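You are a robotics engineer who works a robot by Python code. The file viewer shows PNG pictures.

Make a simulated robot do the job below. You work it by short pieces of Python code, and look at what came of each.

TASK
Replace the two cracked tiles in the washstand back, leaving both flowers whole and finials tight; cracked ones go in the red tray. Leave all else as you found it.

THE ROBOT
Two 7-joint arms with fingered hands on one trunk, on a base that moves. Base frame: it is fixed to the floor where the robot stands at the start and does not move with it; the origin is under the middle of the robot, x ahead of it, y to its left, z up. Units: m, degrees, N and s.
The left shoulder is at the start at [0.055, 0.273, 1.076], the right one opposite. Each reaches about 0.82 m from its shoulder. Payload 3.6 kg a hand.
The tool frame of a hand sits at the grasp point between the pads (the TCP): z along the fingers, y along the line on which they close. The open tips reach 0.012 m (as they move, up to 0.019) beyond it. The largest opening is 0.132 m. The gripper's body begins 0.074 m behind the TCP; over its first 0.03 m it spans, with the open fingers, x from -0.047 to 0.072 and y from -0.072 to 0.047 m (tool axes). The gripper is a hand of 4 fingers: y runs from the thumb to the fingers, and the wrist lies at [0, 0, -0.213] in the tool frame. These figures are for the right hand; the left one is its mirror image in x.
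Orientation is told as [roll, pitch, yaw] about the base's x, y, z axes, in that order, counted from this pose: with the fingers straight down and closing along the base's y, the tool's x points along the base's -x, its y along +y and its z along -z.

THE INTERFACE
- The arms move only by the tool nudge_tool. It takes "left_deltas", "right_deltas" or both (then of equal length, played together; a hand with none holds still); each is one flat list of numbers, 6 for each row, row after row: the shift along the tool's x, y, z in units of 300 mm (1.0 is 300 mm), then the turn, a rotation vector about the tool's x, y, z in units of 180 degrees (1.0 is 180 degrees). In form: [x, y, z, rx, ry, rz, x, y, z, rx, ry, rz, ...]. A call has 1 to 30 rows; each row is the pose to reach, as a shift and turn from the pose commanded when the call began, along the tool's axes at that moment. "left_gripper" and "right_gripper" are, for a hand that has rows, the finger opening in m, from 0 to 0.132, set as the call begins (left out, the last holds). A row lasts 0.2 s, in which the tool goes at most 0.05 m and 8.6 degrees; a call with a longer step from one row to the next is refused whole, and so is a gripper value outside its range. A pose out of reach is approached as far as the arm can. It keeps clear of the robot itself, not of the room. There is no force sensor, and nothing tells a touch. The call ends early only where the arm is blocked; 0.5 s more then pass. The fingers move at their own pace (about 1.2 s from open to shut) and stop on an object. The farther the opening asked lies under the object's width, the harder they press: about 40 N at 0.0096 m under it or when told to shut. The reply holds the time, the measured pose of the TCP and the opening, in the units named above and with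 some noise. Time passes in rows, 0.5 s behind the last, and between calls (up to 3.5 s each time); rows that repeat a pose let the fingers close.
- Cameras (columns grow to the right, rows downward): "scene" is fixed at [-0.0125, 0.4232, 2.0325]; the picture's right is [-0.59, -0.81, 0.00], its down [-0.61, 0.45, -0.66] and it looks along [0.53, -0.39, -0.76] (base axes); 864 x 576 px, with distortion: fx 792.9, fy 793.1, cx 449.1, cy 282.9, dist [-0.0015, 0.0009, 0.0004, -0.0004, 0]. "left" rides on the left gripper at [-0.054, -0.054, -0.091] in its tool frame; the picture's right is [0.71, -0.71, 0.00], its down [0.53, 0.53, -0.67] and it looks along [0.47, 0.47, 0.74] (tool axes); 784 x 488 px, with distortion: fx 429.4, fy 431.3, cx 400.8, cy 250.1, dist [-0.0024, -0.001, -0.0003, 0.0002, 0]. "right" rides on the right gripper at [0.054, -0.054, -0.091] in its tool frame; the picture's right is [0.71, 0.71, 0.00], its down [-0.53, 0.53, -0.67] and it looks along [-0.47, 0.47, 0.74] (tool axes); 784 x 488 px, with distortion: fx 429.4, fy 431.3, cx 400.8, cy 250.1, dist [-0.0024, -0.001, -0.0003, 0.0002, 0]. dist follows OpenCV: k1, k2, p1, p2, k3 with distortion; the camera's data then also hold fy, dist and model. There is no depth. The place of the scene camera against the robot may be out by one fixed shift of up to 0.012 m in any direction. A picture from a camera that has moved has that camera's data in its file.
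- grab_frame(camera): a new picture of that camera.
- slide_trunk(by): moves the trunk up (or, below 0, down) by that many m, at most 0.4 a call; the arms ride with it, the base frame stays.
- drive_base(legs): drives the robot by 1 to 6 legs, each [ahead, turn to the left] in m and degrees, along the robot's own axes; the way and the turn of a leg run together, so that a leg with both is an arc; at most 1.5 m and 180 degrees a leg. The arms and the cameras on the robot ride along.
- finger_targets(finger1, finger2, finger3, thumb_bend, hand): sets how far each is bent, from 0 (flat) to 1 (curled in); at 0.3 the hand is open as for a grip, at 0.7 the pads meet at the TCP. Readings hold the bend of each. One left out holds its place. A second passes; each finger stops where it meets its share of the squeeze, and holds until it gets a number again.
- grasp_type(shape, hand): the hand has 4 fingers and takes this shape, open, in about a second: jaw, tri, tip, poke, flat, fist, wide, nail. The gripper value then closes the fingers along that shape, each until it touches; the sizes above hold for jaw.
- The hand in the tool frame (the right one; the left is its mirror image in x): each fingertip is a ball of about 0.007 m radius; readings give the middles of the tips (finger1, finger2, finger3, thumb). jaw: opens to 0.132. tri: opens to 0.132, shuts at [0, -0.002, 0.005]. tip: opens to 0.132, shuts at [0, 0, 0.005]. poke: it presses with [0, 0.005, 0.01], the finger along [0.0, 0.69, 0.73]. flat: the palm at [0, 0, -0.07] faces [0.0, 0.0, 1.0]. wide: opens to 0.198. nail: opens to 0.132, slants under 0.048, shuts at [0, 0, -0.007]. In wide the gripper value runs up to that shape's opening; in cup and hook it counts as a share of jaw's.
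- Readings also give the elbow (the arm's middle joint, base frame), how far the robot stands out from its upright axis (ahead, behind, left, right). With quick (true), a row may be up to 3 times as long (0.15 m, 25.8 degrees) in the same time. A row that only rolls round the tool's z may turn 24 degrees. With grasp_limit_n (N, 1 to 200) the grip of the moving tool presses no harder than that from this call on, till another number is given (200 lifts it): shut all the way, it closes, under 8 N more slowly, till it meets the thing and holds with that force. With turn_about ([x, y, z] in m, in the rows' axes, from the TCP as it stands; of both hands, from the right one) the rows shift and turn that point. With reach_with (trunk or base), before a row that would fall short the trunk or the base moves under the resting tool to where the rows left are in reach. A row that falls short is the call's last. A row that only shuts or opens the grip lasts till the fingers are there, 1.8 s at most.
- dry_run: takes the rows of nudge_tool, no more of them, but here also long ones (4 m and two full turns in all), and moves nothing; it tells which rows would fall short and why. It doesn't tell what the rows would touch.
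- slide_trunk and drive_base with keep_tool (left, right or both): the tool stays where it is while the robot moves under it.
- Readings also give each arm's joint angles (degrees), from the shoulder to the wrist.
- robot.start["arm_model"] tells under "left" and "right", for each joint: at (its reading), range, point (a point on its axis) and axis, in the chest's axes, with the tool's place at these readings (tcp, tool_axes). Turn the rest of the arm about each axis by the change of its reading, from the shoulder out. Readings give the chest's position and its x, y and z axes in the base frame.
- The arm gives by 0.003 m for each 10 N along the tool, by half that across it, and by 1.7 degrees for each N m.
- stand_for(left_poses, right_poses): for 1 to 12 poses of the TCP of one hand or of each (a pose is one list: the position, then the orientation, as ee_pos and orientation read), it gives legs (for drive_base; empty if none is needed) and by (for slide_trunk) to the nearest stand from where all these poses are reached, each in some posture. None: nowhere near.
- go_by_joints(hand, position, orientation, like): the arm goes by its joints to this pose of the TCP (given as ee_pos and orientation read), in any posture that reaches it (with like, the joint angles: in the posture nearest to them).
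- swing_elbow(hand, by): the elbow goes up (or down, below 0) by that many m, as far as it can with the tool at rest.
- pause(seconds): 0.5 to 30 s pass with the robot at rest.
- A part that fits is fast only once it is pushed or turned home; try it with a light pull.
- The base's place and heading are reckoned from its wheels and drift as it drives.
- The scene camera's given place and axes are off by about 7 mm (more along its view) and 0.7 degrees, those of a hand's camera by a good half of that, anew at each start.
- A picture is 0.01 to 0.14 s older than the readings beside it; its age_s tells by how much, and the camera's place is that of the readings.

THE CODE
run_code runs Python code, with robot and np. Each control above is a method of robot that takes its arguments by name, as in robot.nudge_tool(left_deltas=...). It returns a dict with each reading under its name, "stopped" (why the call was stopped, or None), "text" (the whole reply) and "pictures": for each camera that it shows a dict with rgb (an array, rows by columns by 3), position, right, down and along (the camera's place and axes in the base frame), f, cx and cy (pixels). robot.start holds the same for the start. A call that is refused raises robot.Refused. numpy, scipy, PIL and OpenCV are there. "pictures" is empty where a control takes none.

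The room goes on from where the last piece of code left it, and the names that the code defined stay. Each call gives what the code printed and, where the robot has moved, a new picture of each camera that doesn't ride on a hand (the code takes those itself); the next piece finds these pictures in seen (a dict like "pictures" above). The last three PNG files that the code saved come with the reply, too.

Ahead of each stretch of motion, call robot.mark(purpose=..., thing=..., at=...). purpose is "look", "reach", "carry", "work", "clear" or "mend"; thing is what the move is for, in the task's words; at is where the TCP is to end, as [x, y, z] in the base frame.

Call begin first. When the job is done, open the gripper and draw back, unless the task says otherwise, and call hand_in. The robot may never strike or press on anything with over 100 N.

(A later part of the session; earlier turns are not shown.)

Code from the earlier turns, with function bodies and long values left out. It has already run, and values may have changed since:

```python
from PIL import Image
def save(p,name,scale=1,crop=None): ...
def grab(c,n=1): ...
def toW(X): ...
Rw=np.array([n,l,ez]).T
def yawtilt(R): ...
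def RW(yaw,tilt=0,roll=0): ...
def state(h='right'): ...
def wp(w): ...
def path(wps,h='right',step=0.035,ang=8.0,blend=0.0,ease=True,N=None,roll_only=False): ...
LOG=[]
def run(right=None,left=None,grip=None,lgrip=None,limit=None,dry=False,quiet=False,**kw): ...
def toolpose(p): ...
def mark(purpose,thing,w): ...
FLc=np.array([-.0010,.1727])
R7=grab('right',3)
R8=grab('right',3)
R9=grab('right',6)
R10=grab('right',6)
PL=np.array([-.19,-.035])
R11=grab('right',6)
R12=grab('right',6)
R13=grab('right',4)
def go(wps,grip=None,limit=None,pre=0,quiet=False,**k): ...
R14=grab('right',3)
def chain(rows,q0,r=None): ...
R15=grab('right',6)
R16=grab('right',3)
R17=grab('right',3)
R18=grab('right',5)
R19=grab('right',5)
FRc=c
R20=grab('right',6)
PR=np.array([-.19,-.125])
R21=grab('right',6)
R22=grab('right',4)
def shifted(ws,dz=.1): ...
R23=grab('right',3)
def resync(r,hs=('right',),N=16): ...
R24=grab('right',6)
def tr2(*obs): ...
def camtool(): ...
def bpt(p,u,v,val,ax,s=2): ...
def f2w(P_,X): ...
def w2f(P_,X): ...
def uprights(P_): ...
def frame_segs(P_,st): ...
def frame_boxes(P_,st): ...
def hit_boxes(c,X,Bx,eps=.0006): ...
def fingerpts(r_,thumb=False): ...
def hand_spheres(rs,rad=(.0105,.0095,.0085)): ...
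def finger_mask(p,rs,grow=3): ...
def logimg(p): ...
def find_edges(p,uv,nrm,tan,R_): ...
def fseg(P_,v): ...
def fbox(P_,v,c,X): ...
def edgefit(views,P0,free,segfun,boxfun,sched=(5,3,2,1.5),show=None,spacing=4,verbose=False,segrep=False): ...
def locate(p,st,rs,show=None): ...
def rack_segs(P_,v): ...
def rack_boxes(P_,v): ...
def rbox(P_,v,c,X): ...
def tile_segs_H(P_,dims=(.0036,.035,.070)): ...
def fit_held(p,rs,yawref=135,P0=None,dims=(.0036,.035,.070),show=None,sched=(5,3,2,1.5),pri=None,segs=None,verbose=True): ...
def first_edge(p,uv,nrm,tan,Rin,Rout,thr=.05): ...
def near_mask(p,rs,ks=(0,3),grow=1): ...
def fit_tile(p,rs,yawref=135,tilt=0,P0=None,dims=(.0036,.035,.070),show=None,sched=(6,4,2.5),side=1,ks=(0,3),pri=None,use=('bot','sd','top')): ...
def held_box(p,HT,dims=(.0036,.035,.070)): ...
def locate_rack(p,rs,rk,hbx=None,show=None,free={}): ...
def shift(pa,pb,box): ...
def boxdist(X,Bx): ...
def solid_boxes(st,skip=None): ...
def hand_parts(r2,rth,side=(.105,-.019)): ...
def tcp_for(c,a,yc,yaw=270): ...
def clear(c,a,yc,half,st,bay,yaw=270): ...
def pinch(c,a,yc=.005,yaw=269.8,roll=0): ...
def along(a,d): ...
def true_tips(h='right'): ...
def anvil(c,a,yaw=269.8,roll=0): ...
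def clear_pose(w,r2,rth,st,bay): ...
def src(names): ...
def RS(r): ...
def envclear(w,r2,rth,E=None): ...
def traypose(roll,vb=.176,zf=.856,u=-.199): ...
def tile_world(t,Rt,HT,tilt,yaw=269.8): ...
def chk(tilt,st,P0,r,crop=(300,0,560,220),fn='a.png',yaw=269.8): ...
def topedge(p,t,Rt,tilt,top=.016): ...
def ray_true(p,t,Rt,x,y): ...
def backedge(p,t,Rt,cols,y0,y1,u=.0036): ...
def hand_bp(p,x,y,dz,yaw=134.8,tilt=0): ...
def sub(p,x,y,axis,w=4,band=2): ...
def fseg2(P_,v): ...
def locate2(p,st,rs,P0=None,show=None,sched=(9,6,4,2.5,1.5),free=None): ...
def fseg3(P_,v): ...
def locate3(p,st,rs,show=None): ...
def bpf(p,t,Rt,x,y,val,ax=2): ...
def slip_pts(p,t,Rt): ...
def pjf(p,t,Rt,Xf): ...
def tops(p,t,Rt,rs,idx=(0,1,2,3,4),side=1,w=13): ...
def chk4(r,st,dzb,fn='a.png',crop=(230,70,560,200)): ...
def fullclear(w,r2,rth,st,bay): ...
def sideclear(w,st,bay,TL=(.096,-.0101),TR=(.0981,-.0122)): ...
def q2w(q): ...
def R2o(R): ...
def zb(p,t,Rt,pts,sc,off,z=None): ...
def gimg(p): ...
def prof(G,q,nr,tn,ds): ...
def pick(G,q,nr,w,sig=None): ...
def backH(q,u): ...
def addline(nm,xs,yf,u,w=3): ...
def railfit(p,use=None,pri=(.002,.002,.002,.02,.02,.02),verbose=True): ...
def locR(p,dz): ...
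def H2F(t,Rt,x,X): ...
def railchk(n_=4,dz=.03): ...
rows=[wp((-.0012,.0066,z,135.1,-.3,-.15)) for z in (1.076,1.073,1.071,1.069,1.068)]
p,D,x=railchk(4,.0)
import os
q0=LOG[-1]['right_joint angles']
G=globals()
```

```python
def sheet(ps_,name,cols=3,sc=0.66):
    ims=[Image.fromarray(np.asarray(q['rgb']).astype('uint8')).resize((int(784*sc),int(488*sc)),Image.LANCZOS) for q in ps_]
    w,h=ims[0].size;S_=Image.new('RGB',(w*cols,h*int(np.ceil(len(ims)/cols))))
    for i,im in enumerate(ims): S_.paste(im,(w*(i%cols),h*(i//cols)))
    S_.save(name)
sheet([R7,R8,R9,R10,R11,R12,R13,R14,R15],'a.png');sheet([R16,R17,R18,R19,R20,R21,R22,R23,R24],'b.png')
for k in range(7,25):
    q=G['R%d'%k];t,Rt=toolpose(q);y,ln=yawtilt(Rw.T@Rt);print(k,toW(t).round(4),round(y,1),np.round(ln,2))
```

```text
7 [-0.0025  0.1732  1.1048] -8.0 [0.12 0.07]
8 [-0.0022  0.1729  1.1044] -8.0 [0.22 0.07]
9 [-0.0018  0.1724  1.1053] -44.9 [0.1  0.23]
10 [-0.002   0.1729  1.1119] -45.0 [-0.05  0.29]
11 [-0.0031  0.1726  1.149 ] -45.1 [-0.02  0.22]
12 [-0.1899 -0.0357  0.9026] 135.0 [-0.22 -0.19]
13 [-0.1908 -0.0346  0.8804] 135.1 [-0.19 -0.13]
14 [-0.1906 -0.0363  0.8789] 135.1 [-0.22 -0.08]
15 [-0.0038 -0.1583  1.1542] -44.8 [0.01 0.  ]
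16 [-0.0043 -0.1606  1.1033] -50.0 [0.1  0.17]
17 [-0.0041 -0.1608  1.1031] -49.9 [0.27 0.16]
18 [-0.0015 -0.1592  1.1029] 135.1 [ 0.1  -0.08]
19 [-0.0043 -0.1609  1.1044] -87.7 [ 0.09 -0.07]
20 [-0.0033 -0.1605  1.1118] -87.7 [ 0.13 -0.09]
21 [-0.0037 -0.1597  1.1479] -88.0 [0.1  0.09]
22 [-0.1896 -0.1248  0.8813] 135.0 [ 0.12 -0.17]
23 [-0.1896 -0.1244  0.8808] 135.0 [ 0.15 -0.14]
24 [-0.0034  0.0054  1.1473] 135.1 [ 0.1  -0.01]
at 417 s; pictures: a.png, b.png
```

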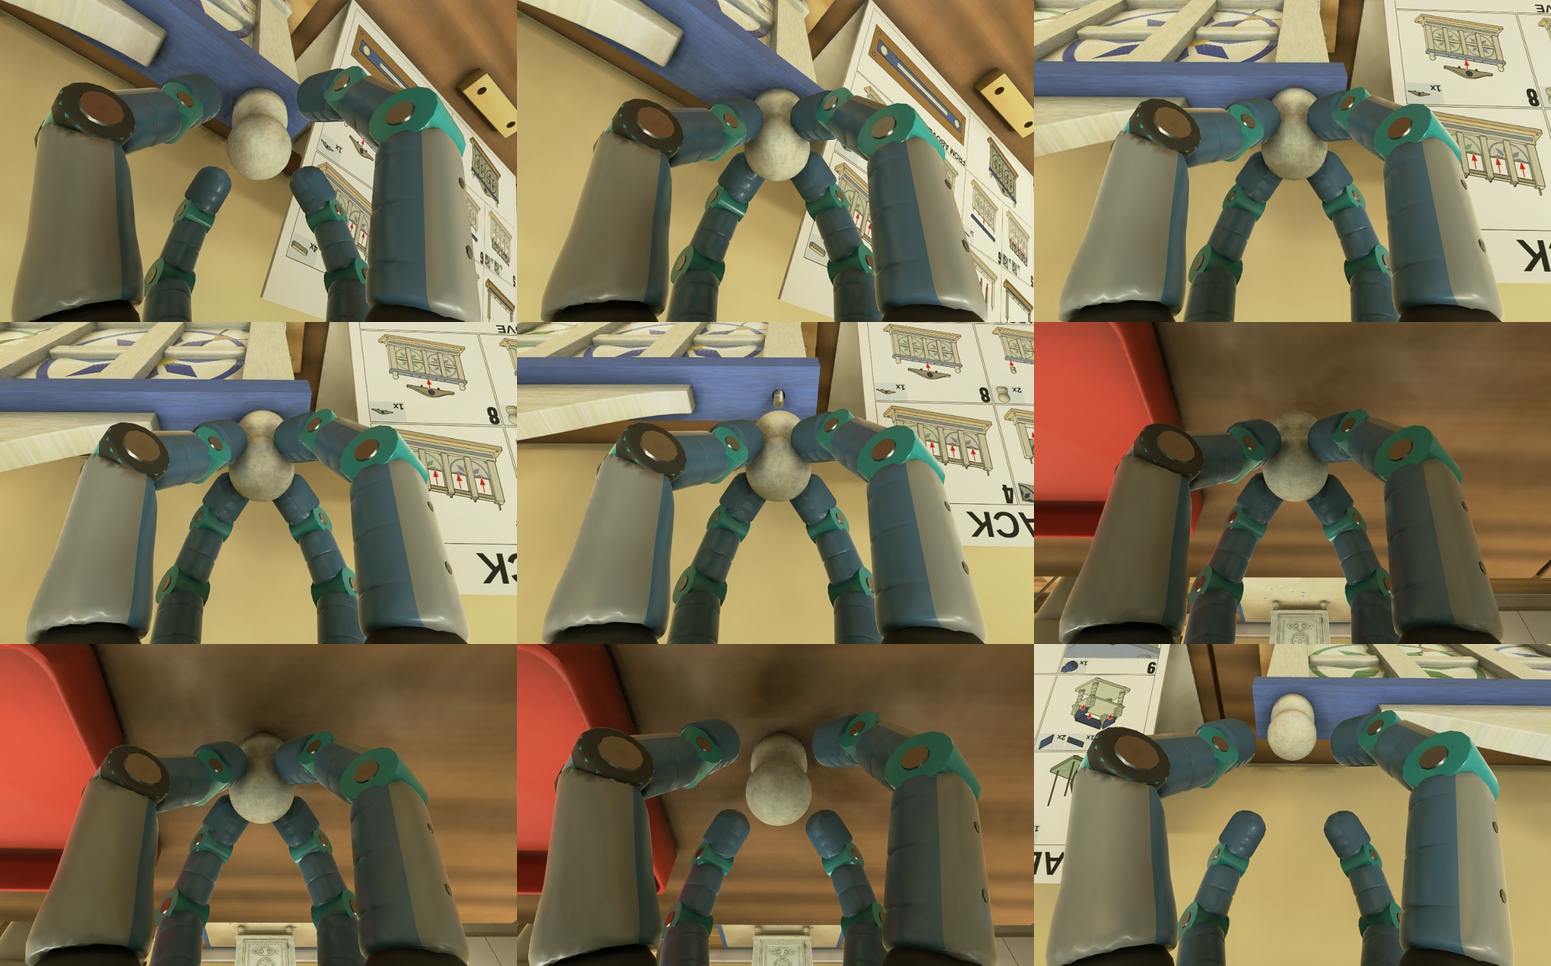

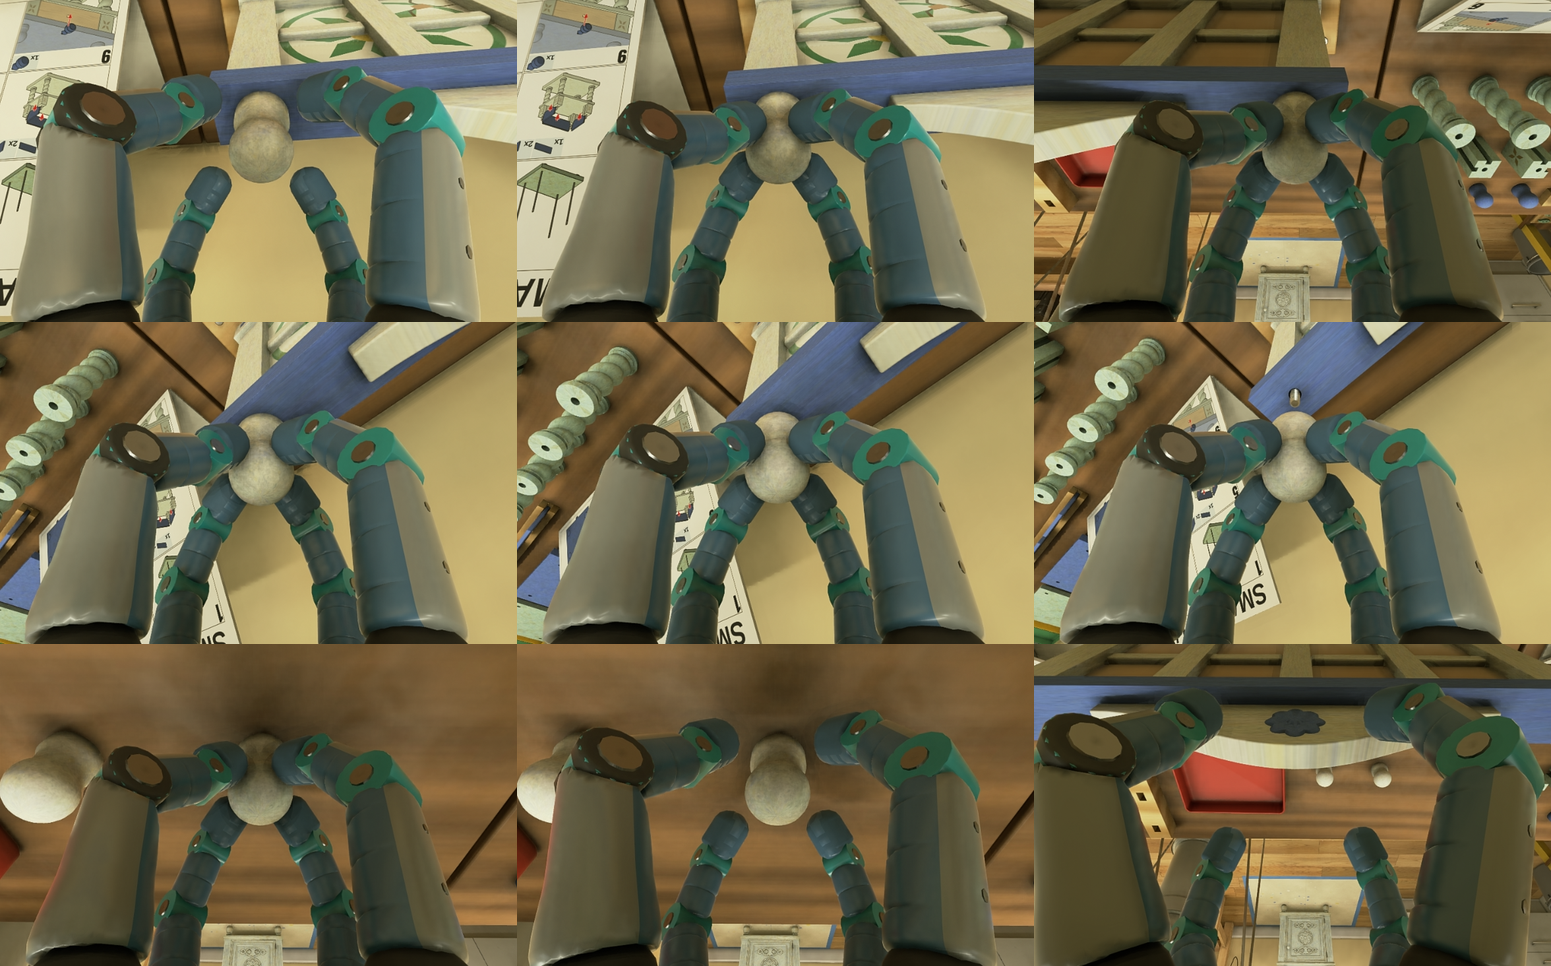

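```python
s=state()
wA=[(s[0],s[1],1.145,135),(-.19,-.035,1.145,135),(-.19,-.035,.92,135)]
pr=path(wA,step=.04,blend=[.012,.09])
print(np.round(np.array(pr)[:,:4],3))
run(pr,dry=True)
C=chain(pr,q0);print(C[-1].round(1))
# carry to left stud
def seq(pts,step=.04,ang=8):
    out=[]
    for a,b in zip(pts[:-1],pts[1:]):
        a=wp(a);b=wp(b);N=int(np.ceil(max(np.linalg.norm((b-a)[:3])/step,abs(b[3]-a[3])/ang,1)))
        out+=[a+(b-a)*t for t in np.arange(1,N+1)/N]
    return out
for nm,c in (('L',FLc),('R',FRc)):
    rows=seq([(-.19,-.035,.92,135),(-.17,-.035,1.15,135),(c[0],c[1],1.15,135),(c[0],c[1],1.107,135)])
    C2=chain(rows,C[-1][:7]);print(nm,C2[-1].round(1))
print(robot.start['arm_model']['right'].keys() if isinstance(robot.start['arm_model']['right'],dict) else '')
print([ (r['time_s'],r['right_joint angles']) for r in LOG[4:40]])
```

```text
[[ -0.001   0.007   1.087 135.075]
 [ -0.001   0.007   1.126 135.025]
 [ -0.025   0.001   1.145 135.   ]
 [ -0.063  -0.007   1.145 135.   ]
 [ -0.101  -0.015   1.145 135.   ]
 [ -0.138  -0.024   1.14  135.   ]
 [ -0.17   -0.031   1.12  135.   ]
 [ -0.187  -0.034   1.086 135.   ]
 [ -0.19   -0.035   1.048 135.   ]
 [ -0.19   -0.035   1.009 135.   ]
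 [ -0.19   -0.035   0.97  135.   ]
 [ -0.19   -0.035   0.932 135.   ]
 [ -0.19   -0.035   0.92  135.   ]]
13 every row is in reach
[  19.9   78.5  -61.1  120.2 -123.2   61.2   21.9    0.3]
L [  63.3   48.4  -56.    89.  -102.5   94.5   19.1    0. ]
R [ 40.8  86.9 -48.1  85.2 -87.7  80.7 -22.3   0. ]
dict_keys(['at', 'range', 'point', 'axis', 'slides', 'tcp', 'tool_axes'])
[(22.0, [86.2, 57.9, -71.6, 91.2, -82.0, 92.6, -158.3]), (26.8, [98.2, 59.0, -90.7, 90.6, -72.9, 81.3, 161.3]), (29.2, [98.0, 59.0, -90.7, 90.7, -72.9, 81.1, 161.3]), (32.9, [85.2, 57.3, -71.0, 90.3, -82.7, 92.4, -159.5]), (37.7, [99.0, 59.2, -91.6, 90.6, -72.3, 81.1, 161.0]), (39.7, [99.0, 59.2, -91.6, 90.7, -72.3, 81.1, 161.1]), (43.4, [85.8, 57.2, -71.2, 90.0, -82.2, 93.0, -159.7]), (48.0, [98.4, 58.9, -90.6, 90.2, -72.6, 81.9, 161.2]), (49.5, [98.4, 58.8, -90.6, 90.1, -72.6, 82.0, 160.8]), (53.2, [86.1, 57.2, -71.2, 89.9, -82.1, 93.2, -159.8]), (57.9, [98.8, 59.0, -91.3, 90.1, -72.2, 81.4, 161.1]), (59.6, [98.7, 58.9, -91.2, 90.0, -72.2, 81.5, 160.9]), (63.3, [85.9, 57.2, -70.9, 89.8, -82.2, 93.1, -159.7]), (64.8, [89.2, 57.5, -69.4, 88.3, -79.9, 96.9, -159.8]), (69.9, [52.6, 94.4, -87.6, 133.5, -111.3, 56.9, 26.8]), (71.4, [50.1, 91.4, -88.4, 131.0, -114.7, 55.4, 28.1]), (72.5, [49.9, 91.2, -88.4, 130.8, -115.0, 55.2, 28.1]), (77.6, [77.7, 96.4, -71.4, 84.1, -75.7, 94.2, 155.5]), (78.8, [72.1, 96.2, -73.4, 86.3, -76.1, 86.5, 160.8]), (80.8, [72.0, 96.3, -73.4, 86.4, -76.0, 86.3, 160.7]), (83.1, [67.4, 95.6, -67.2, 86.1, -77.4, 87.9, -23.9]), (84.9, [62.0, 95.3, -60.9, 86.6, -78.6, 88.6, -160.5]), (89.7, [71.3, 96.0, -72.2, 86.2, -76.5, 86.9, 160.9]), (91.3, [71.3, 95.9, -72.2, 86.1, -76.5, 86.9, 161.0]), (95.0, [64.2, 95.2, -62.4, 85.9, -78.4, 89.6, -160.7]), (100.2, [72.3, 95.9, -73.1, 85.8, -76.2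, 87.1, 160.6]), (101.9, [72.2, 95.9, -73.1, 85.9, -76.2, 87.1, 160.6]), (105.6, [62.1, 95.0, -60.3, 86.1, -78.9, 89.4, -160.5]), (110.3, [71.4, 95.9, -71.8, 86.0, -76.7, 87.5, 161.0]), (111.8, [71.3, 95.9, -71.8, 86.1, -76.7, 87.5, 160.8]), (115.5, [63.3, 95.3, -61.0, 86.1, -78.5, 90.0, -160.5]), (120.2, [72.4, 95.9, -72.8, 85.9, -76.3, 87.5, 160.9]), (121.7, [72.3, 96.0, -72.8, 85.9, -76.3, 87.5, 160.6]), (125.4, [62.5, 95.1, -59.7, 85.8, -78.7, 90.5, -160.8]), (126.5, [63.1, 95.2, -59.4, 85.6, -78.6, 91.3, -160.5]), (127.8, [68.9, 95.4, -61.2, 83.8, -77.9, 95.5, -161.1])]
at 417 s; pictures: scene
```

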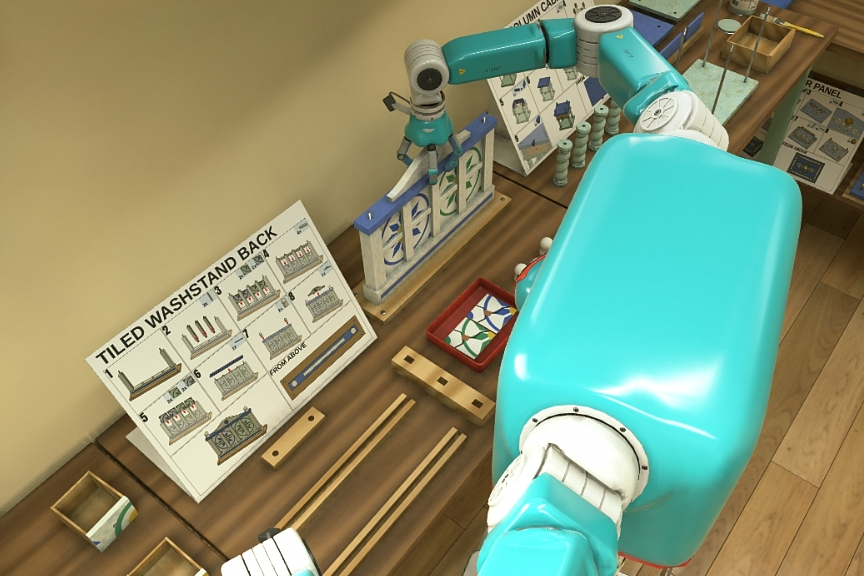

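```python
s=state()
mark('clear','top rail',(s[0],s[1],1.15))
r=run([wp((-.0017,.0066,1.071,135,0,0))]*2+[wp((-.0017,.0066,z,135,0,0)) for z in (1.08,1.105,1.138)],grip=0.073,quiet=True)
pRail=grab('right',3);save(pRail,'a.png',1.5)
mark('reach','left finial',(-.19,-.035,.881))
r=go([(-.02,.003,1.15,135),(-.19,-.035,1.13,135),(-.19,-.035,.915,135)],step=.04,blend=[.01,.09],grip=0.073)
p=grab('right',3);R144=p;save(p,'b.png',1.5)
```

```text
t=421.5 cmd [ -0.19   -0.035   0.915 135.     -0.      0.   ] 
   err mm [-2.13 -1.01 -1.95] deg [0.07 0.03 0.  ] open 0.0733 q [20.0, 78.5, -62.1, 119.9, -123.8, 60.4, 22.1]
   tips [[0.0432, -0.0003, 0.0048], [0.0004, 0.0426, 0.0044], [-0.0428, 0.0005, 0.005], [0.0002, -0.0445, 0.0045]] [0.48, 0.48, 0.48, 0.47]
at 421 s; pictures: scene, a.png, b.png
```

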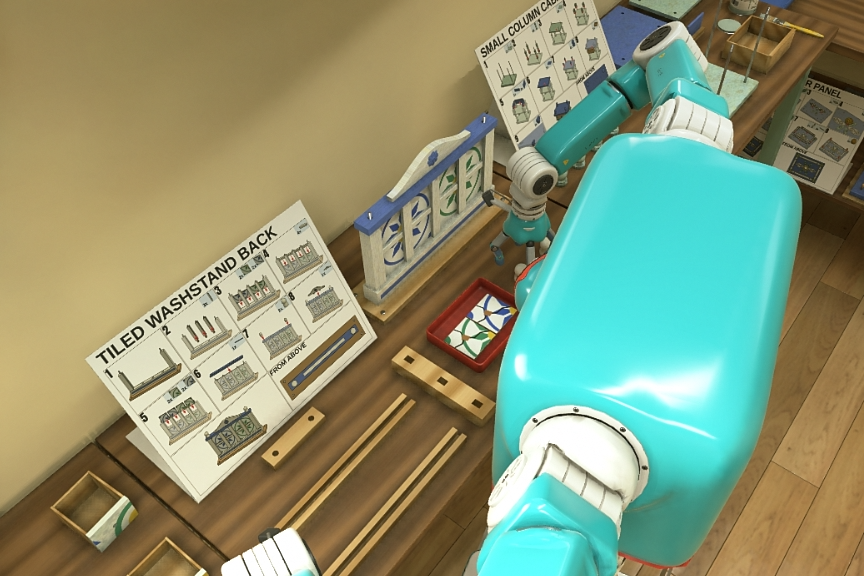

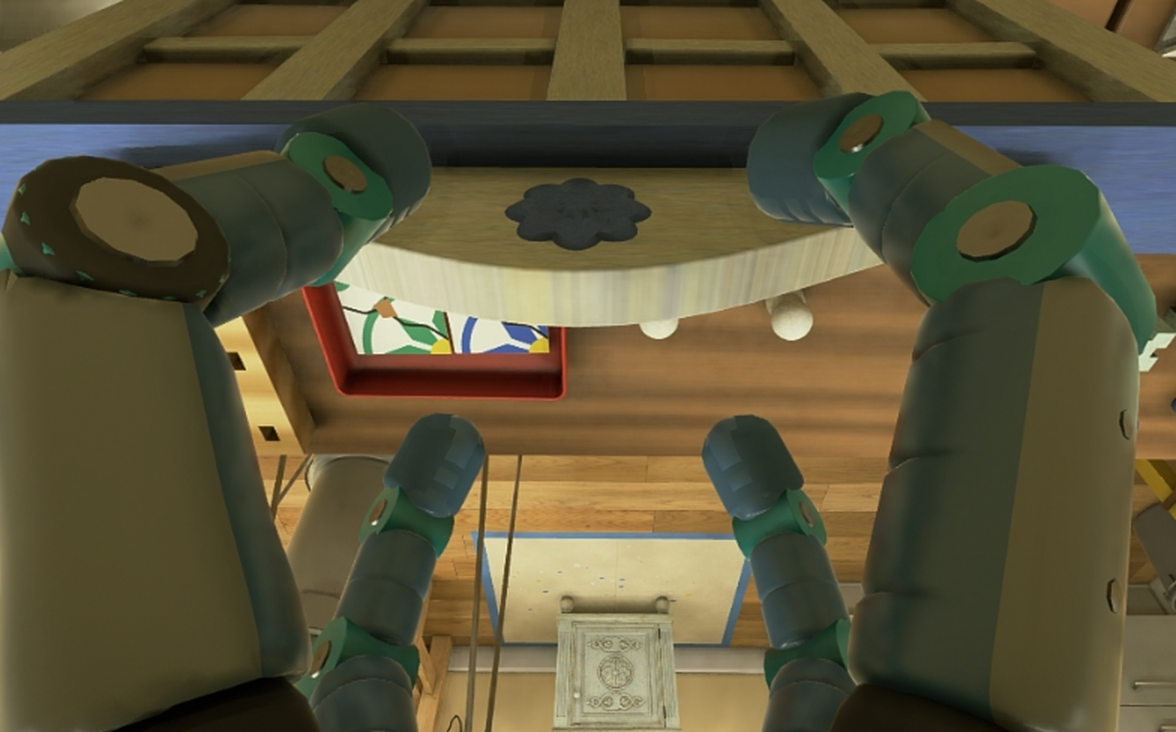

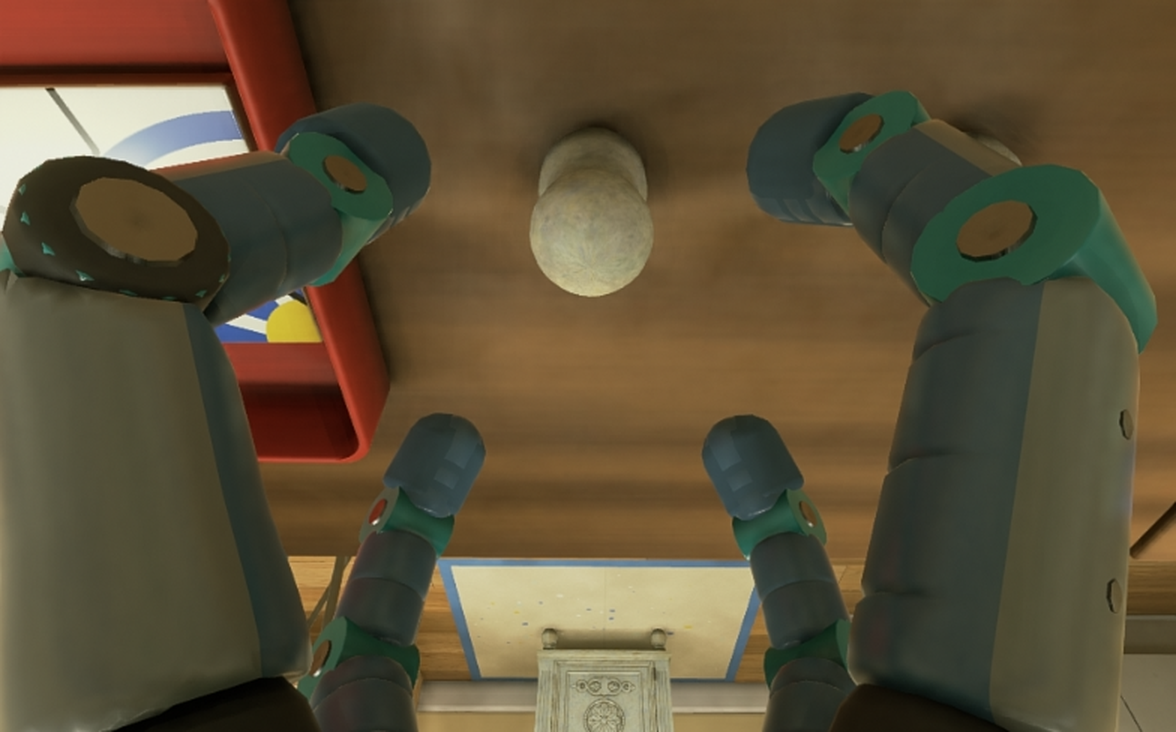

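```python
import cv2
from scipy.ndimage import map_coordinates
from scipy.optimize import least_squares
def ballfit(p,c0,r0,arcs=((-20,200),),w=6,Rb=0.014):
    im=np.asarray(p['rgb'],float);c,M=camtool();pts=[]
    for a0,a1 in arcs:
        for a in np.radians(np.arange(a0,a1,4)):
            t=np.arange(-w,w,.25)+r0;x=c0[0]+t*np.cos(a);y=c0[1]+t*np.sin(a)
            v=np.stack([map_coordinates(im[...,k],[y,x],order=1) for k in range(3)],1)
            g=np.linalg.norm(v[6:]-v[:-6],axis=1);i=g.argmax()+3;pts.append((x[i],y[i]))
    pts=np.array(pts);xx=(pts[:,0]-p['cx'])/p['f'];yy=(pts[:,1]-p['cy'])/p['fy'];k=p['dist'];r2=xx*xx+yy*yy;f=1+k[0]*r2+k[1]*r2*r2
    d=np.c_[xx/f,yy/f,np.ones(len(xx))]@M.T;d/=np.linalg.norm(d,axis=1)[:,None]
    res=lambda X:(np.linalg.norm(np.cross(X-c,d),axis=1)-Rb)*1e3
    s_=least_squares(res,np.array([0,0,0.01]),loss='soft_l1',f_scale=.15)
    return s_.x,np.median(abs(s_.fun))
for nm,q,c0,r0 in (('R14',R14,(397,226),50),('R23',R23,(395,225),50),('R7',R7,(393,224),50),('R16',R16,(397,228),50),('now',R144,(394,155),42)):
    X,e=ballfit(q,c0,r0);t,Rt=toolpose(q);print(nm,(X*1e3).round(1),round(e,2),'W',toW(t+Rt@X).round(4))
for nm,q in (('R11',R11),('R13',R13),('R21',R21),('R22',R22)):
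    X,e=ballfit(q,(396,225),50,arcs=((-10,25),(65,115),(155,190)));print(nm,(X*1e3).round(1),round(e,2))
```

```text
R14 [-1.5  2.2  6.3] 0.04 W [-0.1932 -0.0368  0.8726]
R23 [-2.5  2.4  7.4] 0.05 W [-0.1931 -0.1243  0.8734]
R7 [-2.8  1.8  8.1] 0.05 W [0.0005 0.1746 1.0967]
R16 [-2.8  3.3  7.2] 0.04 W [-0.     -0.1606  1.0961]
now [ 45.  -41.8 -95.1] 0.01 W [-0.1308 -0.0382  1.0082]
R11 [-1.5  2.1  7.5] 0.03
R13 [-1.5  2.2  7.8] 0.02
R21 [-2.5  2.3  7.8] 0.09
R22 [-2.7  2.5  7.7] 0.02
at 421 s; pictures: none, as the robot has not moved
```

```python
def ballfit(p,c0,r0,arcs=((-20,200),),w=6,Rb=0.0134):
    im=np.asarray(p['rgb'],float);c,M=camtool();pts=[]
    for a0,a1 in arcs:
        for a in np.radians(np.arange(a0,a1,4)):
            t=np.arange(-w,w,.25)+r0;x=c0[0]+t*np.cos(a);y=c0[1]+t*np.sin(a)
            v=np.stack([map_coordinates(im[...,k],[y,x],order=1) for k in range(3)],1)
            g=np.linalg.norm(v[6:]-v[:-6],axis=1);i=g.argmax()+3;pts.append((x[i],y[i]))
    pts=np.array(pts);xx=(pts[:,0]-p['cx'])/p['f'];yy=(pts[:,1]-p['cy'])/p['fy'];k=p['dist'];r2=xx*xx+yy*yy;f=1+k[0]*r2+k[1]*r2*r2
    d=np.c_[xx/f,yy/f,np.ones(len(xx))]@M.T;d/=np.linalg.norm(d,axis=1)[:,None]
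    res=lambda X:(np.linalg.norm(np.cross(X-c,d),axis=1)-Rb)*1e3
    d0=M@np.array([(c0[0]-p['cx'])/p['f'],(c0[1]-p['cy'])/p['fy'],1]);X0=c+d0*Rb*p['f']/r0
    s_=least_squares(res,X0,loss='soft_l1',f_scale=.15,x_scale=1e-3)
    return s_.x,np.median(abs(s_.fun))
GR=((-10,25),(65,115),(155,190))
for nm,q,c0,r0 in (('R14',R14,(397,226),50),('R23',R23,(395,225),50),('R7',R7,(393,224),50),('R16',R16,(397,228),50),('now',R144,(394,155),42)):
    X,e=ballfit(q,c0,r0);t,Rt=toolpose(q);print(nm,(X*1e3).round(1),round(e,2),'W',toW(t+Rt@X).round(4))
for nm,q in (('R11',R11),('R13',R13),('R21',R21),('R22',R22)):
    X,e=ballfit(q,(396,225),50,arcs=GR);print(nm,(X*1e3).round(1),round(e,2))
```

```text
R14 [ 0.8 -0.1  2.3] 0.04 W [-0.19   -0.0368  0.8766]
R23 [-0.1  0.2  3.3] 0.05 W [-0.1898 -0.1244  0.8775]
R7 [-0.4 -0.4  4. ] 0.05 W [-0.0022  0.1727  1.1008]
R16 [-0.4  1.   3.1] 0.04 W [-0.0033 -0.1603  1.1002]
now [ 0.7 -1.6 37.2] 0.04 W [-0.1905 -0.0354  0.8759]
R11 [ 0.8 -0.2  3.4] 0.03
R13 [ 0.8 -0.1  3.7] 0.02
R21 [-0.2  0.   3.7] 0.08
R22 [-0.3  0.2  3.6] 0.02
at 421 s; pictures: none, as the robot has not moved
```

```python
r=run([wp((-.1895,-.0348,z,135)) for z in (.904,.892,.884,.881)],grip=0.045)
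p=grab('right',2);X,e=ballfit(p,(396,225),50);print((X*1e3).round(1),e)
if abs(X[0])<.0025 and abs(X[1])<.0025 and abs(X[2]-.0035)<.002:
    r=run([state()],grip=0,limit=20)
    p=grab('right',2);X,e=ballfit(p,(396,225),50,arcs=GR);print((X*1e3).round(1),e)
R145=p;save(p,'a.png',1.5)
```

```text
t=422.8 cmd [ -0.1895  -0.0348   0.881  135.      -0.       0.    ] 
   err mm [-0.97 -1.18 -1.17] deg [ 0.16  0.13 -0.03] open 0.0437 q [18.9, 73.8, -63.5, 114.1, -126.6, 58.6, 20.9]
   tips [[0.0282, -0.0006, 0.0052], [-0.0002, 0.0286, 0.0046], [-0.0272, -0.0002, 0.0047], [-0.0009, -0.0291, 0.0055]] [0.57, 0.57, 0.57, 0.56]
[0.3 0.2 3.3] 0.04683901370762002
t=424.2 cmd [ -0.1895  -0.0348   0.881  135.      -0.       0.    ] 
   err mm [-0.7  -1.04 -1.1 ] deg [ 0.16  0.15 -0.03] open 0.0218 q [18.9, 73.8, -63.5, 114.1, -126.6, 58.6, 20.9]
   tips [[0.0162, -0.0001, 0.0049], [-0.0004, 0.0174, 0.0049], [-0.016, 0.0, 0.0057], [-0.0005, -0.016, 0.0047]] [0.64, 0.64, 0.65, 0.63]
[0.4 0.2 1.5] 0.05623529768447773
at 424 s; pictures: scene, a.png
```

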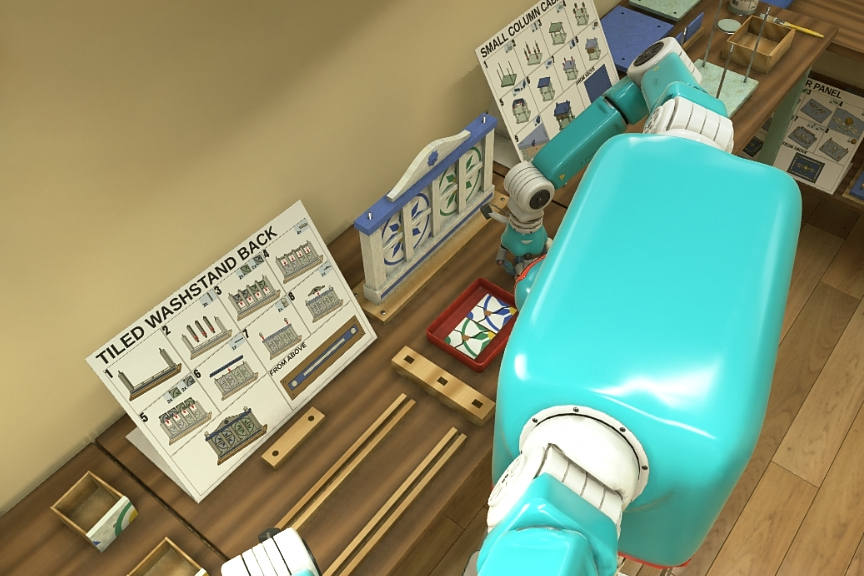

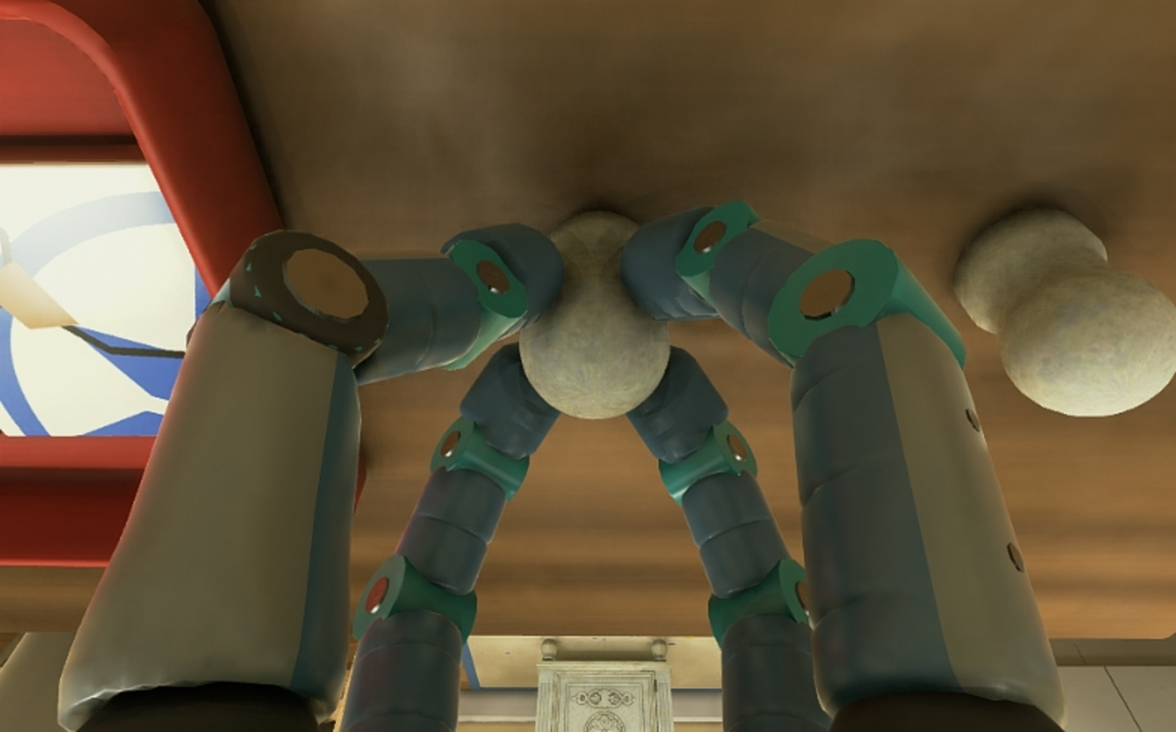

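```python
print([(r['time_s'],r['right_opening']) for r in LOG[4:22]])
mark('carry','left finial',(FLc[0],FLc[1],1.11))
wA=[(-.1895,-.0348,.93,140),(-.18,-.02,1.07,200),(-.10,.12,1.16,265),(FLc[0]-.0005,FLc[1],1.16,305),(FLc[0]-.0005,FLc[1],1.142,315)]
pr=path(wA,step=.04,ang=8.4,blend=[.02,.07,.06,.009]);print(len(pr));print(np.round(np.array(pr)[:,:4],3))
C=chain(pr,LOG[-1]['right_joint angles']);print(C[::3].round(0),C[-1].round(0))
run(pr,dry=True)
```

```text
[(22.0, 0.0197), (26.8, 0.0457), (29.2, 0.024), (32.9, 0.024), (37.7, 0.0446), (39.7, 0.02), (43.4, 0.0204), (48.0, 0.0452), (49.5, 0.0201), (53.2, 0.0204), (57.9, 0.0445), (59.6, 0.0219), (63.3, 0.0222), (64.8, 0.0221), (69.9, 0.0221), (71.4, 0.0219), (72.5, 0.0451), (77.6, 0.0459)]
24
[[ -0.189  -0.035   0.9   136.959]
 [ -0.189  -0.034   0.936 143.252]
 [ -0.188  -0.032   0.956 151.315]
 [ -0.186  -0.03    0.975 159.378]
 [ -0.185  -0.028   0.994 167.442]
 [ -0.184  -0.026   1.013 175.505]
 [ -0.181  -0.021   1.03  183.568]
 [ -0.178  -0.016   1.047 191.632]
 [ -0.173  -0.007   1.063 199.695]
 [ -0.167   0.003   1.078 207.758]
 [ -0.16    0.016   1.091 215.821]
 [ -0.151   0.032   1.103 223.885]
 [ -0.141   0.049   1.114 231.948]
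 [ -0.131   0.066   1.125 240.011]
 [ -0.121   0.083   1.136 248.075]
 [ -0.109   0.099   1.145 256.138]
 [ -0.095   0.114   1.152 264.201]
 [ -0.079   0.128   1.157 272.265]
 [ -0.062   0.14    1.16  280.328]
 [ -0.042   0.151   1.16  288.391]
 [ -0.023   0.161   1.16  296.454]
 [ -0.005   0.171   1.159 304.518]
 [ -0.002   0.173   1.146 312.581]
 [ -0.002   0.173   1.142 315.   ]]
[[  20.   76.  -63.  117. -125.   60.   20.    0.]
 [  27.   85.  -62.  127. -116.   63.   -1.    0.]
 [  34.   91.  -61.  133. -108.   67.  -24.    0.]
 [  42.   90.  -58.  134. -100.   74.  -47.    0.]
 [  52.   82.  -57.  130.  -95.   83.  -67.    0.]
 [  61.   71.  -57.  122.  -92.   91.  -89.    0.]
 [  67.   62.  -59.  109.  -92.   94. -116.    0.]
 [  72.   53.  -61.   91.  -94.   95. -148.    0.]] [  71.   52.  -62.   90.  -95.   93. -159.    0.]
24 every row is in reach
at 424 s; pictures: scene
```

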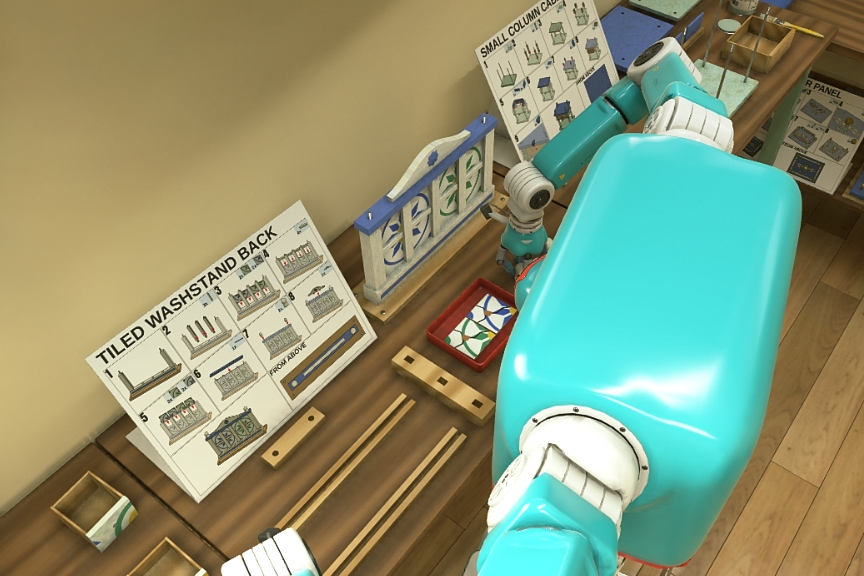

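```python
wA=[(-.1895,-.0348,.93,140),(-.18,-.02,1.07,200),(-.10,.12,1.16,265),(FLc[0]-.0005,FLc[1],1.16,307),(FLc[0]-.0005,FLc[1],1.149,315)]
pr=path(wA,step=.04,ang=8.4,blend=[.02,.07,.06,.006])
r=run(pr+[pr[-1]])
p=grab('right',4);R146=p;X,e=ballfit(p,(396,227),50,arcs=GR);print((X*1e3).round(1),e)
a=Image.fromarray(R11['rgb']).crop((300,70,500,290)).resize((800,880),Image.LANCZOS);b=Image.fromarray(p['rgb']).crop((300,70,500,290)).resize((800,880),Image.LANCZOS)
S_=Image.new('RGB',(1600,880));S_.paste(a,(0,0));S_.paste(b,(800,0));S_.save('b.png');save(p,'a.png',1.5)
```

```text
t=429.5 cmd [ -0.0015   0.1727   1.149  315.      -0.       0.    ] 
   err mm [ 0.08 -1.43 -0.42] deg [ 0.02 -0.16 -0.1 ] open 0.0217 q [71.8, 52.8, -61.9, 90.5, -94.0, 93.7, -159.3]
   tips [[0.0162, -0.0001, 0.0049], [-0.0004, 0.0174, 0.0049], [-0.016, 0.0, 0.0057], [-0.0005, -0.016, 0.0047]] [0.64, 0.64, 0.65, 0.63]
[0.2 0.6 1.3] 0.038238779562714195
at 430 s; pictures: scene, b.png, a.png
```

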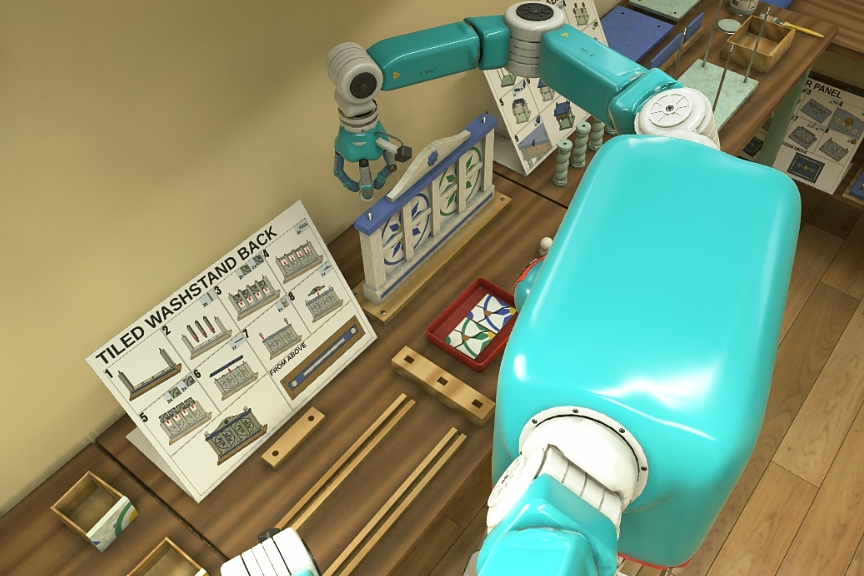

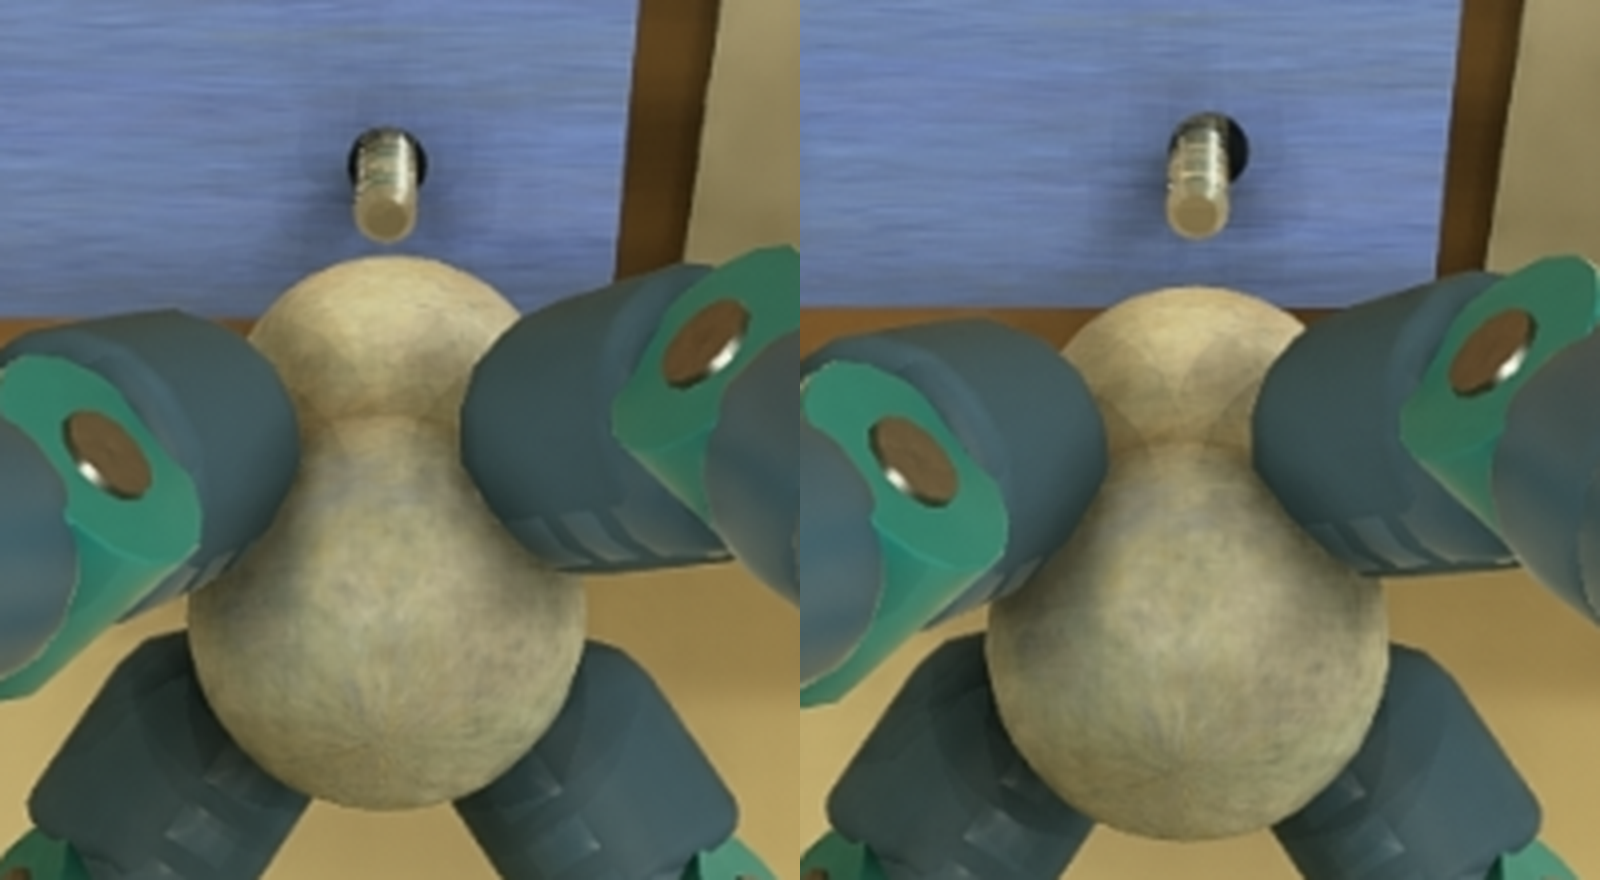

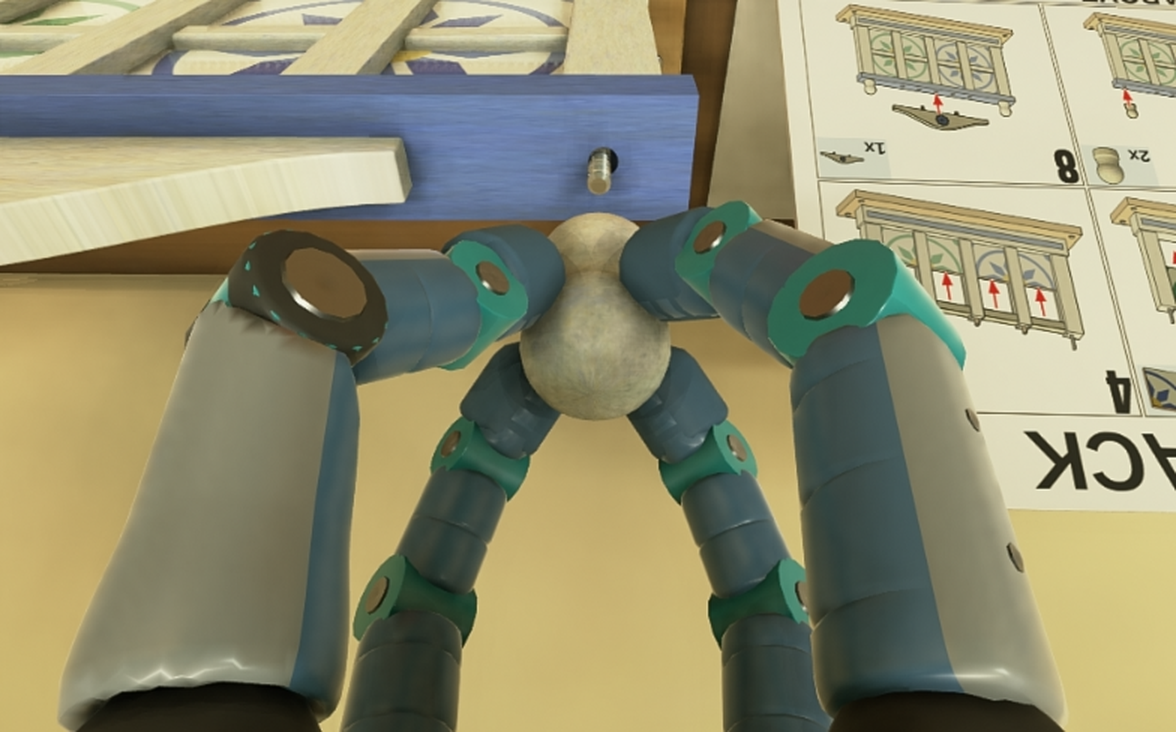

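```python
def edge_rays(p,c0,r0,arcs,w=6,da=2):
    im=np.asarray(p['rgb'],float);c,M=camtool();pts=[]
    for a0,a1 in arcs:
        for a in np.radians(np.arange(a0,a1,da)):
            t=np.arange(-w,w,.25)+r0;x=c0[0]+t*np.cos(a);y=c0[1]+t*np.sin(a)
            v=np.stack([map_coordinates(im[...,k],[y,x],order=1) for k in range(3)],1)
            g=np.linalg.norm(v[6:]-v[:-6],axis=1);i=g.argmax()+3;pts.append((x[i],y[i]))
    pts=np.array(pts);xx=(pts[:,0]-p['cx'])/p['f'];yy=(pts[:,1]-p['cy'])/p['fy'];k=p['dist'];r2=xx*xx+yy*yy;f=1+k[0]*r2+k[1]*r2*r2
    d=np.c_[xx/f,yy/f,np.ones(len(xx))]@M.T;d/=np.linalg.norm(d,axis=1)[:,None];return c,d
Xb,_=ballfit(R11,(396,225),50,arcs=GR)
c,d=edge_rays(R11,(397,174),40,((-135,-45),))
s_=least_squares(lambda a:(np.linalg.norm(np.cross(Xb+np.array([0,0,a[0]])-c,d),axis=1)-a[1])*1e3,[.02,.012],x_scale=1e-3);print(s_.x,np.std(s_.fun));BS=s_.x
def finial(p,cb=(396,227),cs=(397,180)):
    Xb,_=ballfit(p,cb,50,arcs=GR);c,d=edge_rays(p,cs,40,((-135,-45),))
    s_=least_squares(lambda a:(np.linalg.norm(np.cross(Xb+np.array([a[0],a[1],BS[0]])-c,d),axis=1)-BS[1])*1e3,[0.,0.],x_scale=1e-3,loss='soft_l1',f_scale=.1)
    ax=np.array([s_.x[0],s_.x[1],BS[0]])/BS[0];bot=Xb+ax*0.027
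    Rh=RW(*state()[3:6])
    print('ball',(Xb*1e3).round(1),'lean deg (tool x,y)',np.degrees(ax[:2]).round(1),'bottom',(bot*1e3).round(1),'res',np.std(s_.fun).round(2));return Xb,bot
for q,cb,cs in ((R11,(396,225),(397,174)),(R13,(396,225),(397,174)),(R21,(396,225),(396,174)),(R146,(396,229),(397,181))): Xb,bot=finial(q,cb,cs)
for q,xy,bt in ((R11,(396.1,123.1),finial(R11,(396,225),(397,174))[1]),(R146,(399.1,122.4),bot)):
    t,Rt=toolpose(q);tw=toW(t);y,ln=yawtilt(Rw.T@Rt)
    st_=hand_bp(q,*xy,1.084-tw[2],yaw=315);print('stud rel TCP',(st_*1e3).round(1),'finial bottom rel TCP',(RW(315)@bt*1e3).round(1),'stud W',(tw+st_).round(4))
```

```text
[0.0218 0.0132] 0.09632865939024993
ball [ 0.8 -0.2  3.4] lean deg (tool x,y) [0.4 0.4] bottom [ 1.   0.  30.4] res 0.05
ball [ 0.8 -0.1  3.7] lean deg (tool x,y) [0.2 2.9] bottom [ 0.9  1.3 30.7] res 0.48
ball [-0.2  0.   3.7] lean deg (tool x,y) [ 0.7 -0.2] bottom [ 0.2 -0.1 30.7] res 0.05
ball [0.3 0.5 1.2] lean deg (tool x,y) [-0.5  1.7] bottom [ 0.1  1.3 28.2] res 0.05
ball [ 0.8 -0.2  3.4] lean deg (tool x,y) [0.4 0.4] bottom [ 1.   0.  30.4] res 0.05
stud rel TCP [  0.5  -0.2 -65. ] finial bottom rel TCP [ -0.7   0.7 -30.4] stud W [-0.0026  0.1724  1.084 ]
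stud rel TCP [  0.    1.  -64.6] finial bottom rel TCP [  0.8   1.  -28.2] stud W [-0.0014  0.1722  1.084 ]
at 430 s; pictures: none, as the robot has not moved
```

```python
cL=np.array([-.0022,.1726])
r=run([wp((cL[0],cL[1],z,315)) for z in (1.135,1.121,1.114,1.111,1.108,1.106)])
p=grab('right',4);R147=p;Xb,bot=finial(p,(396,229),(397,181));t,Rt=toolpose(p);print('ball W',toW(t+Rt@Xb).round(4))
a=Image.fromarray(R9['rgb']).crop((300,70,500,290)).resize((800,880),Image.LANCZOS);b=Image.fromarray(p['rgb']).crop((300,70,500,290)).resize((800,880),Image.LANCZOS)
S_=Image.new('RGB',(1600,880));S_.paste(a,(0,0));S_.paste(b,(800,0));S_.save('b.png')
Xb,bot=finial(R9,(396,225),(397,174));t,Rt=toolpose(R9);print('R9 ball W',toW(t+Rt@Xb).round(4))
```

```text
t=430.9 cmd [ -0.0022   0.1726   1.106  315.      -0.       0.    ] 
   err mm [ 0.77 -0.55 -1.29] deg [ 0.01 -0.21  0.03] open 0.0217 q [68.1, 51.3, -63.9, 89.8, -97.3, 89.5, -159.7]
   tips [[0.0156, -0.0005, 0.0047], [-0.0004, 0.0174, 0.0049], [-0.016, 0.0, 0.0057], [-0.0005, -0.016, 0.0047]] [0.64, 0.64, 0.65, 0.63]
ball [0.3 0.5 0.7] lean deg (tool x,y) [ 0.7 -0.4] bottom [ 0.7  0.3 27.7] res 0.06
ball W [-0.0013  0.1726  1.104 ]
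ball [ 0.6 -0.5  3. ] lean deg (tool x,y) [ 0.4 -0.6] bottom [ 0.8 -0.8 30. ] res 0.06
R9 ball W [-0.0026  0.1725  1.1023]
at 431 s; pictures: scene, b.png
```

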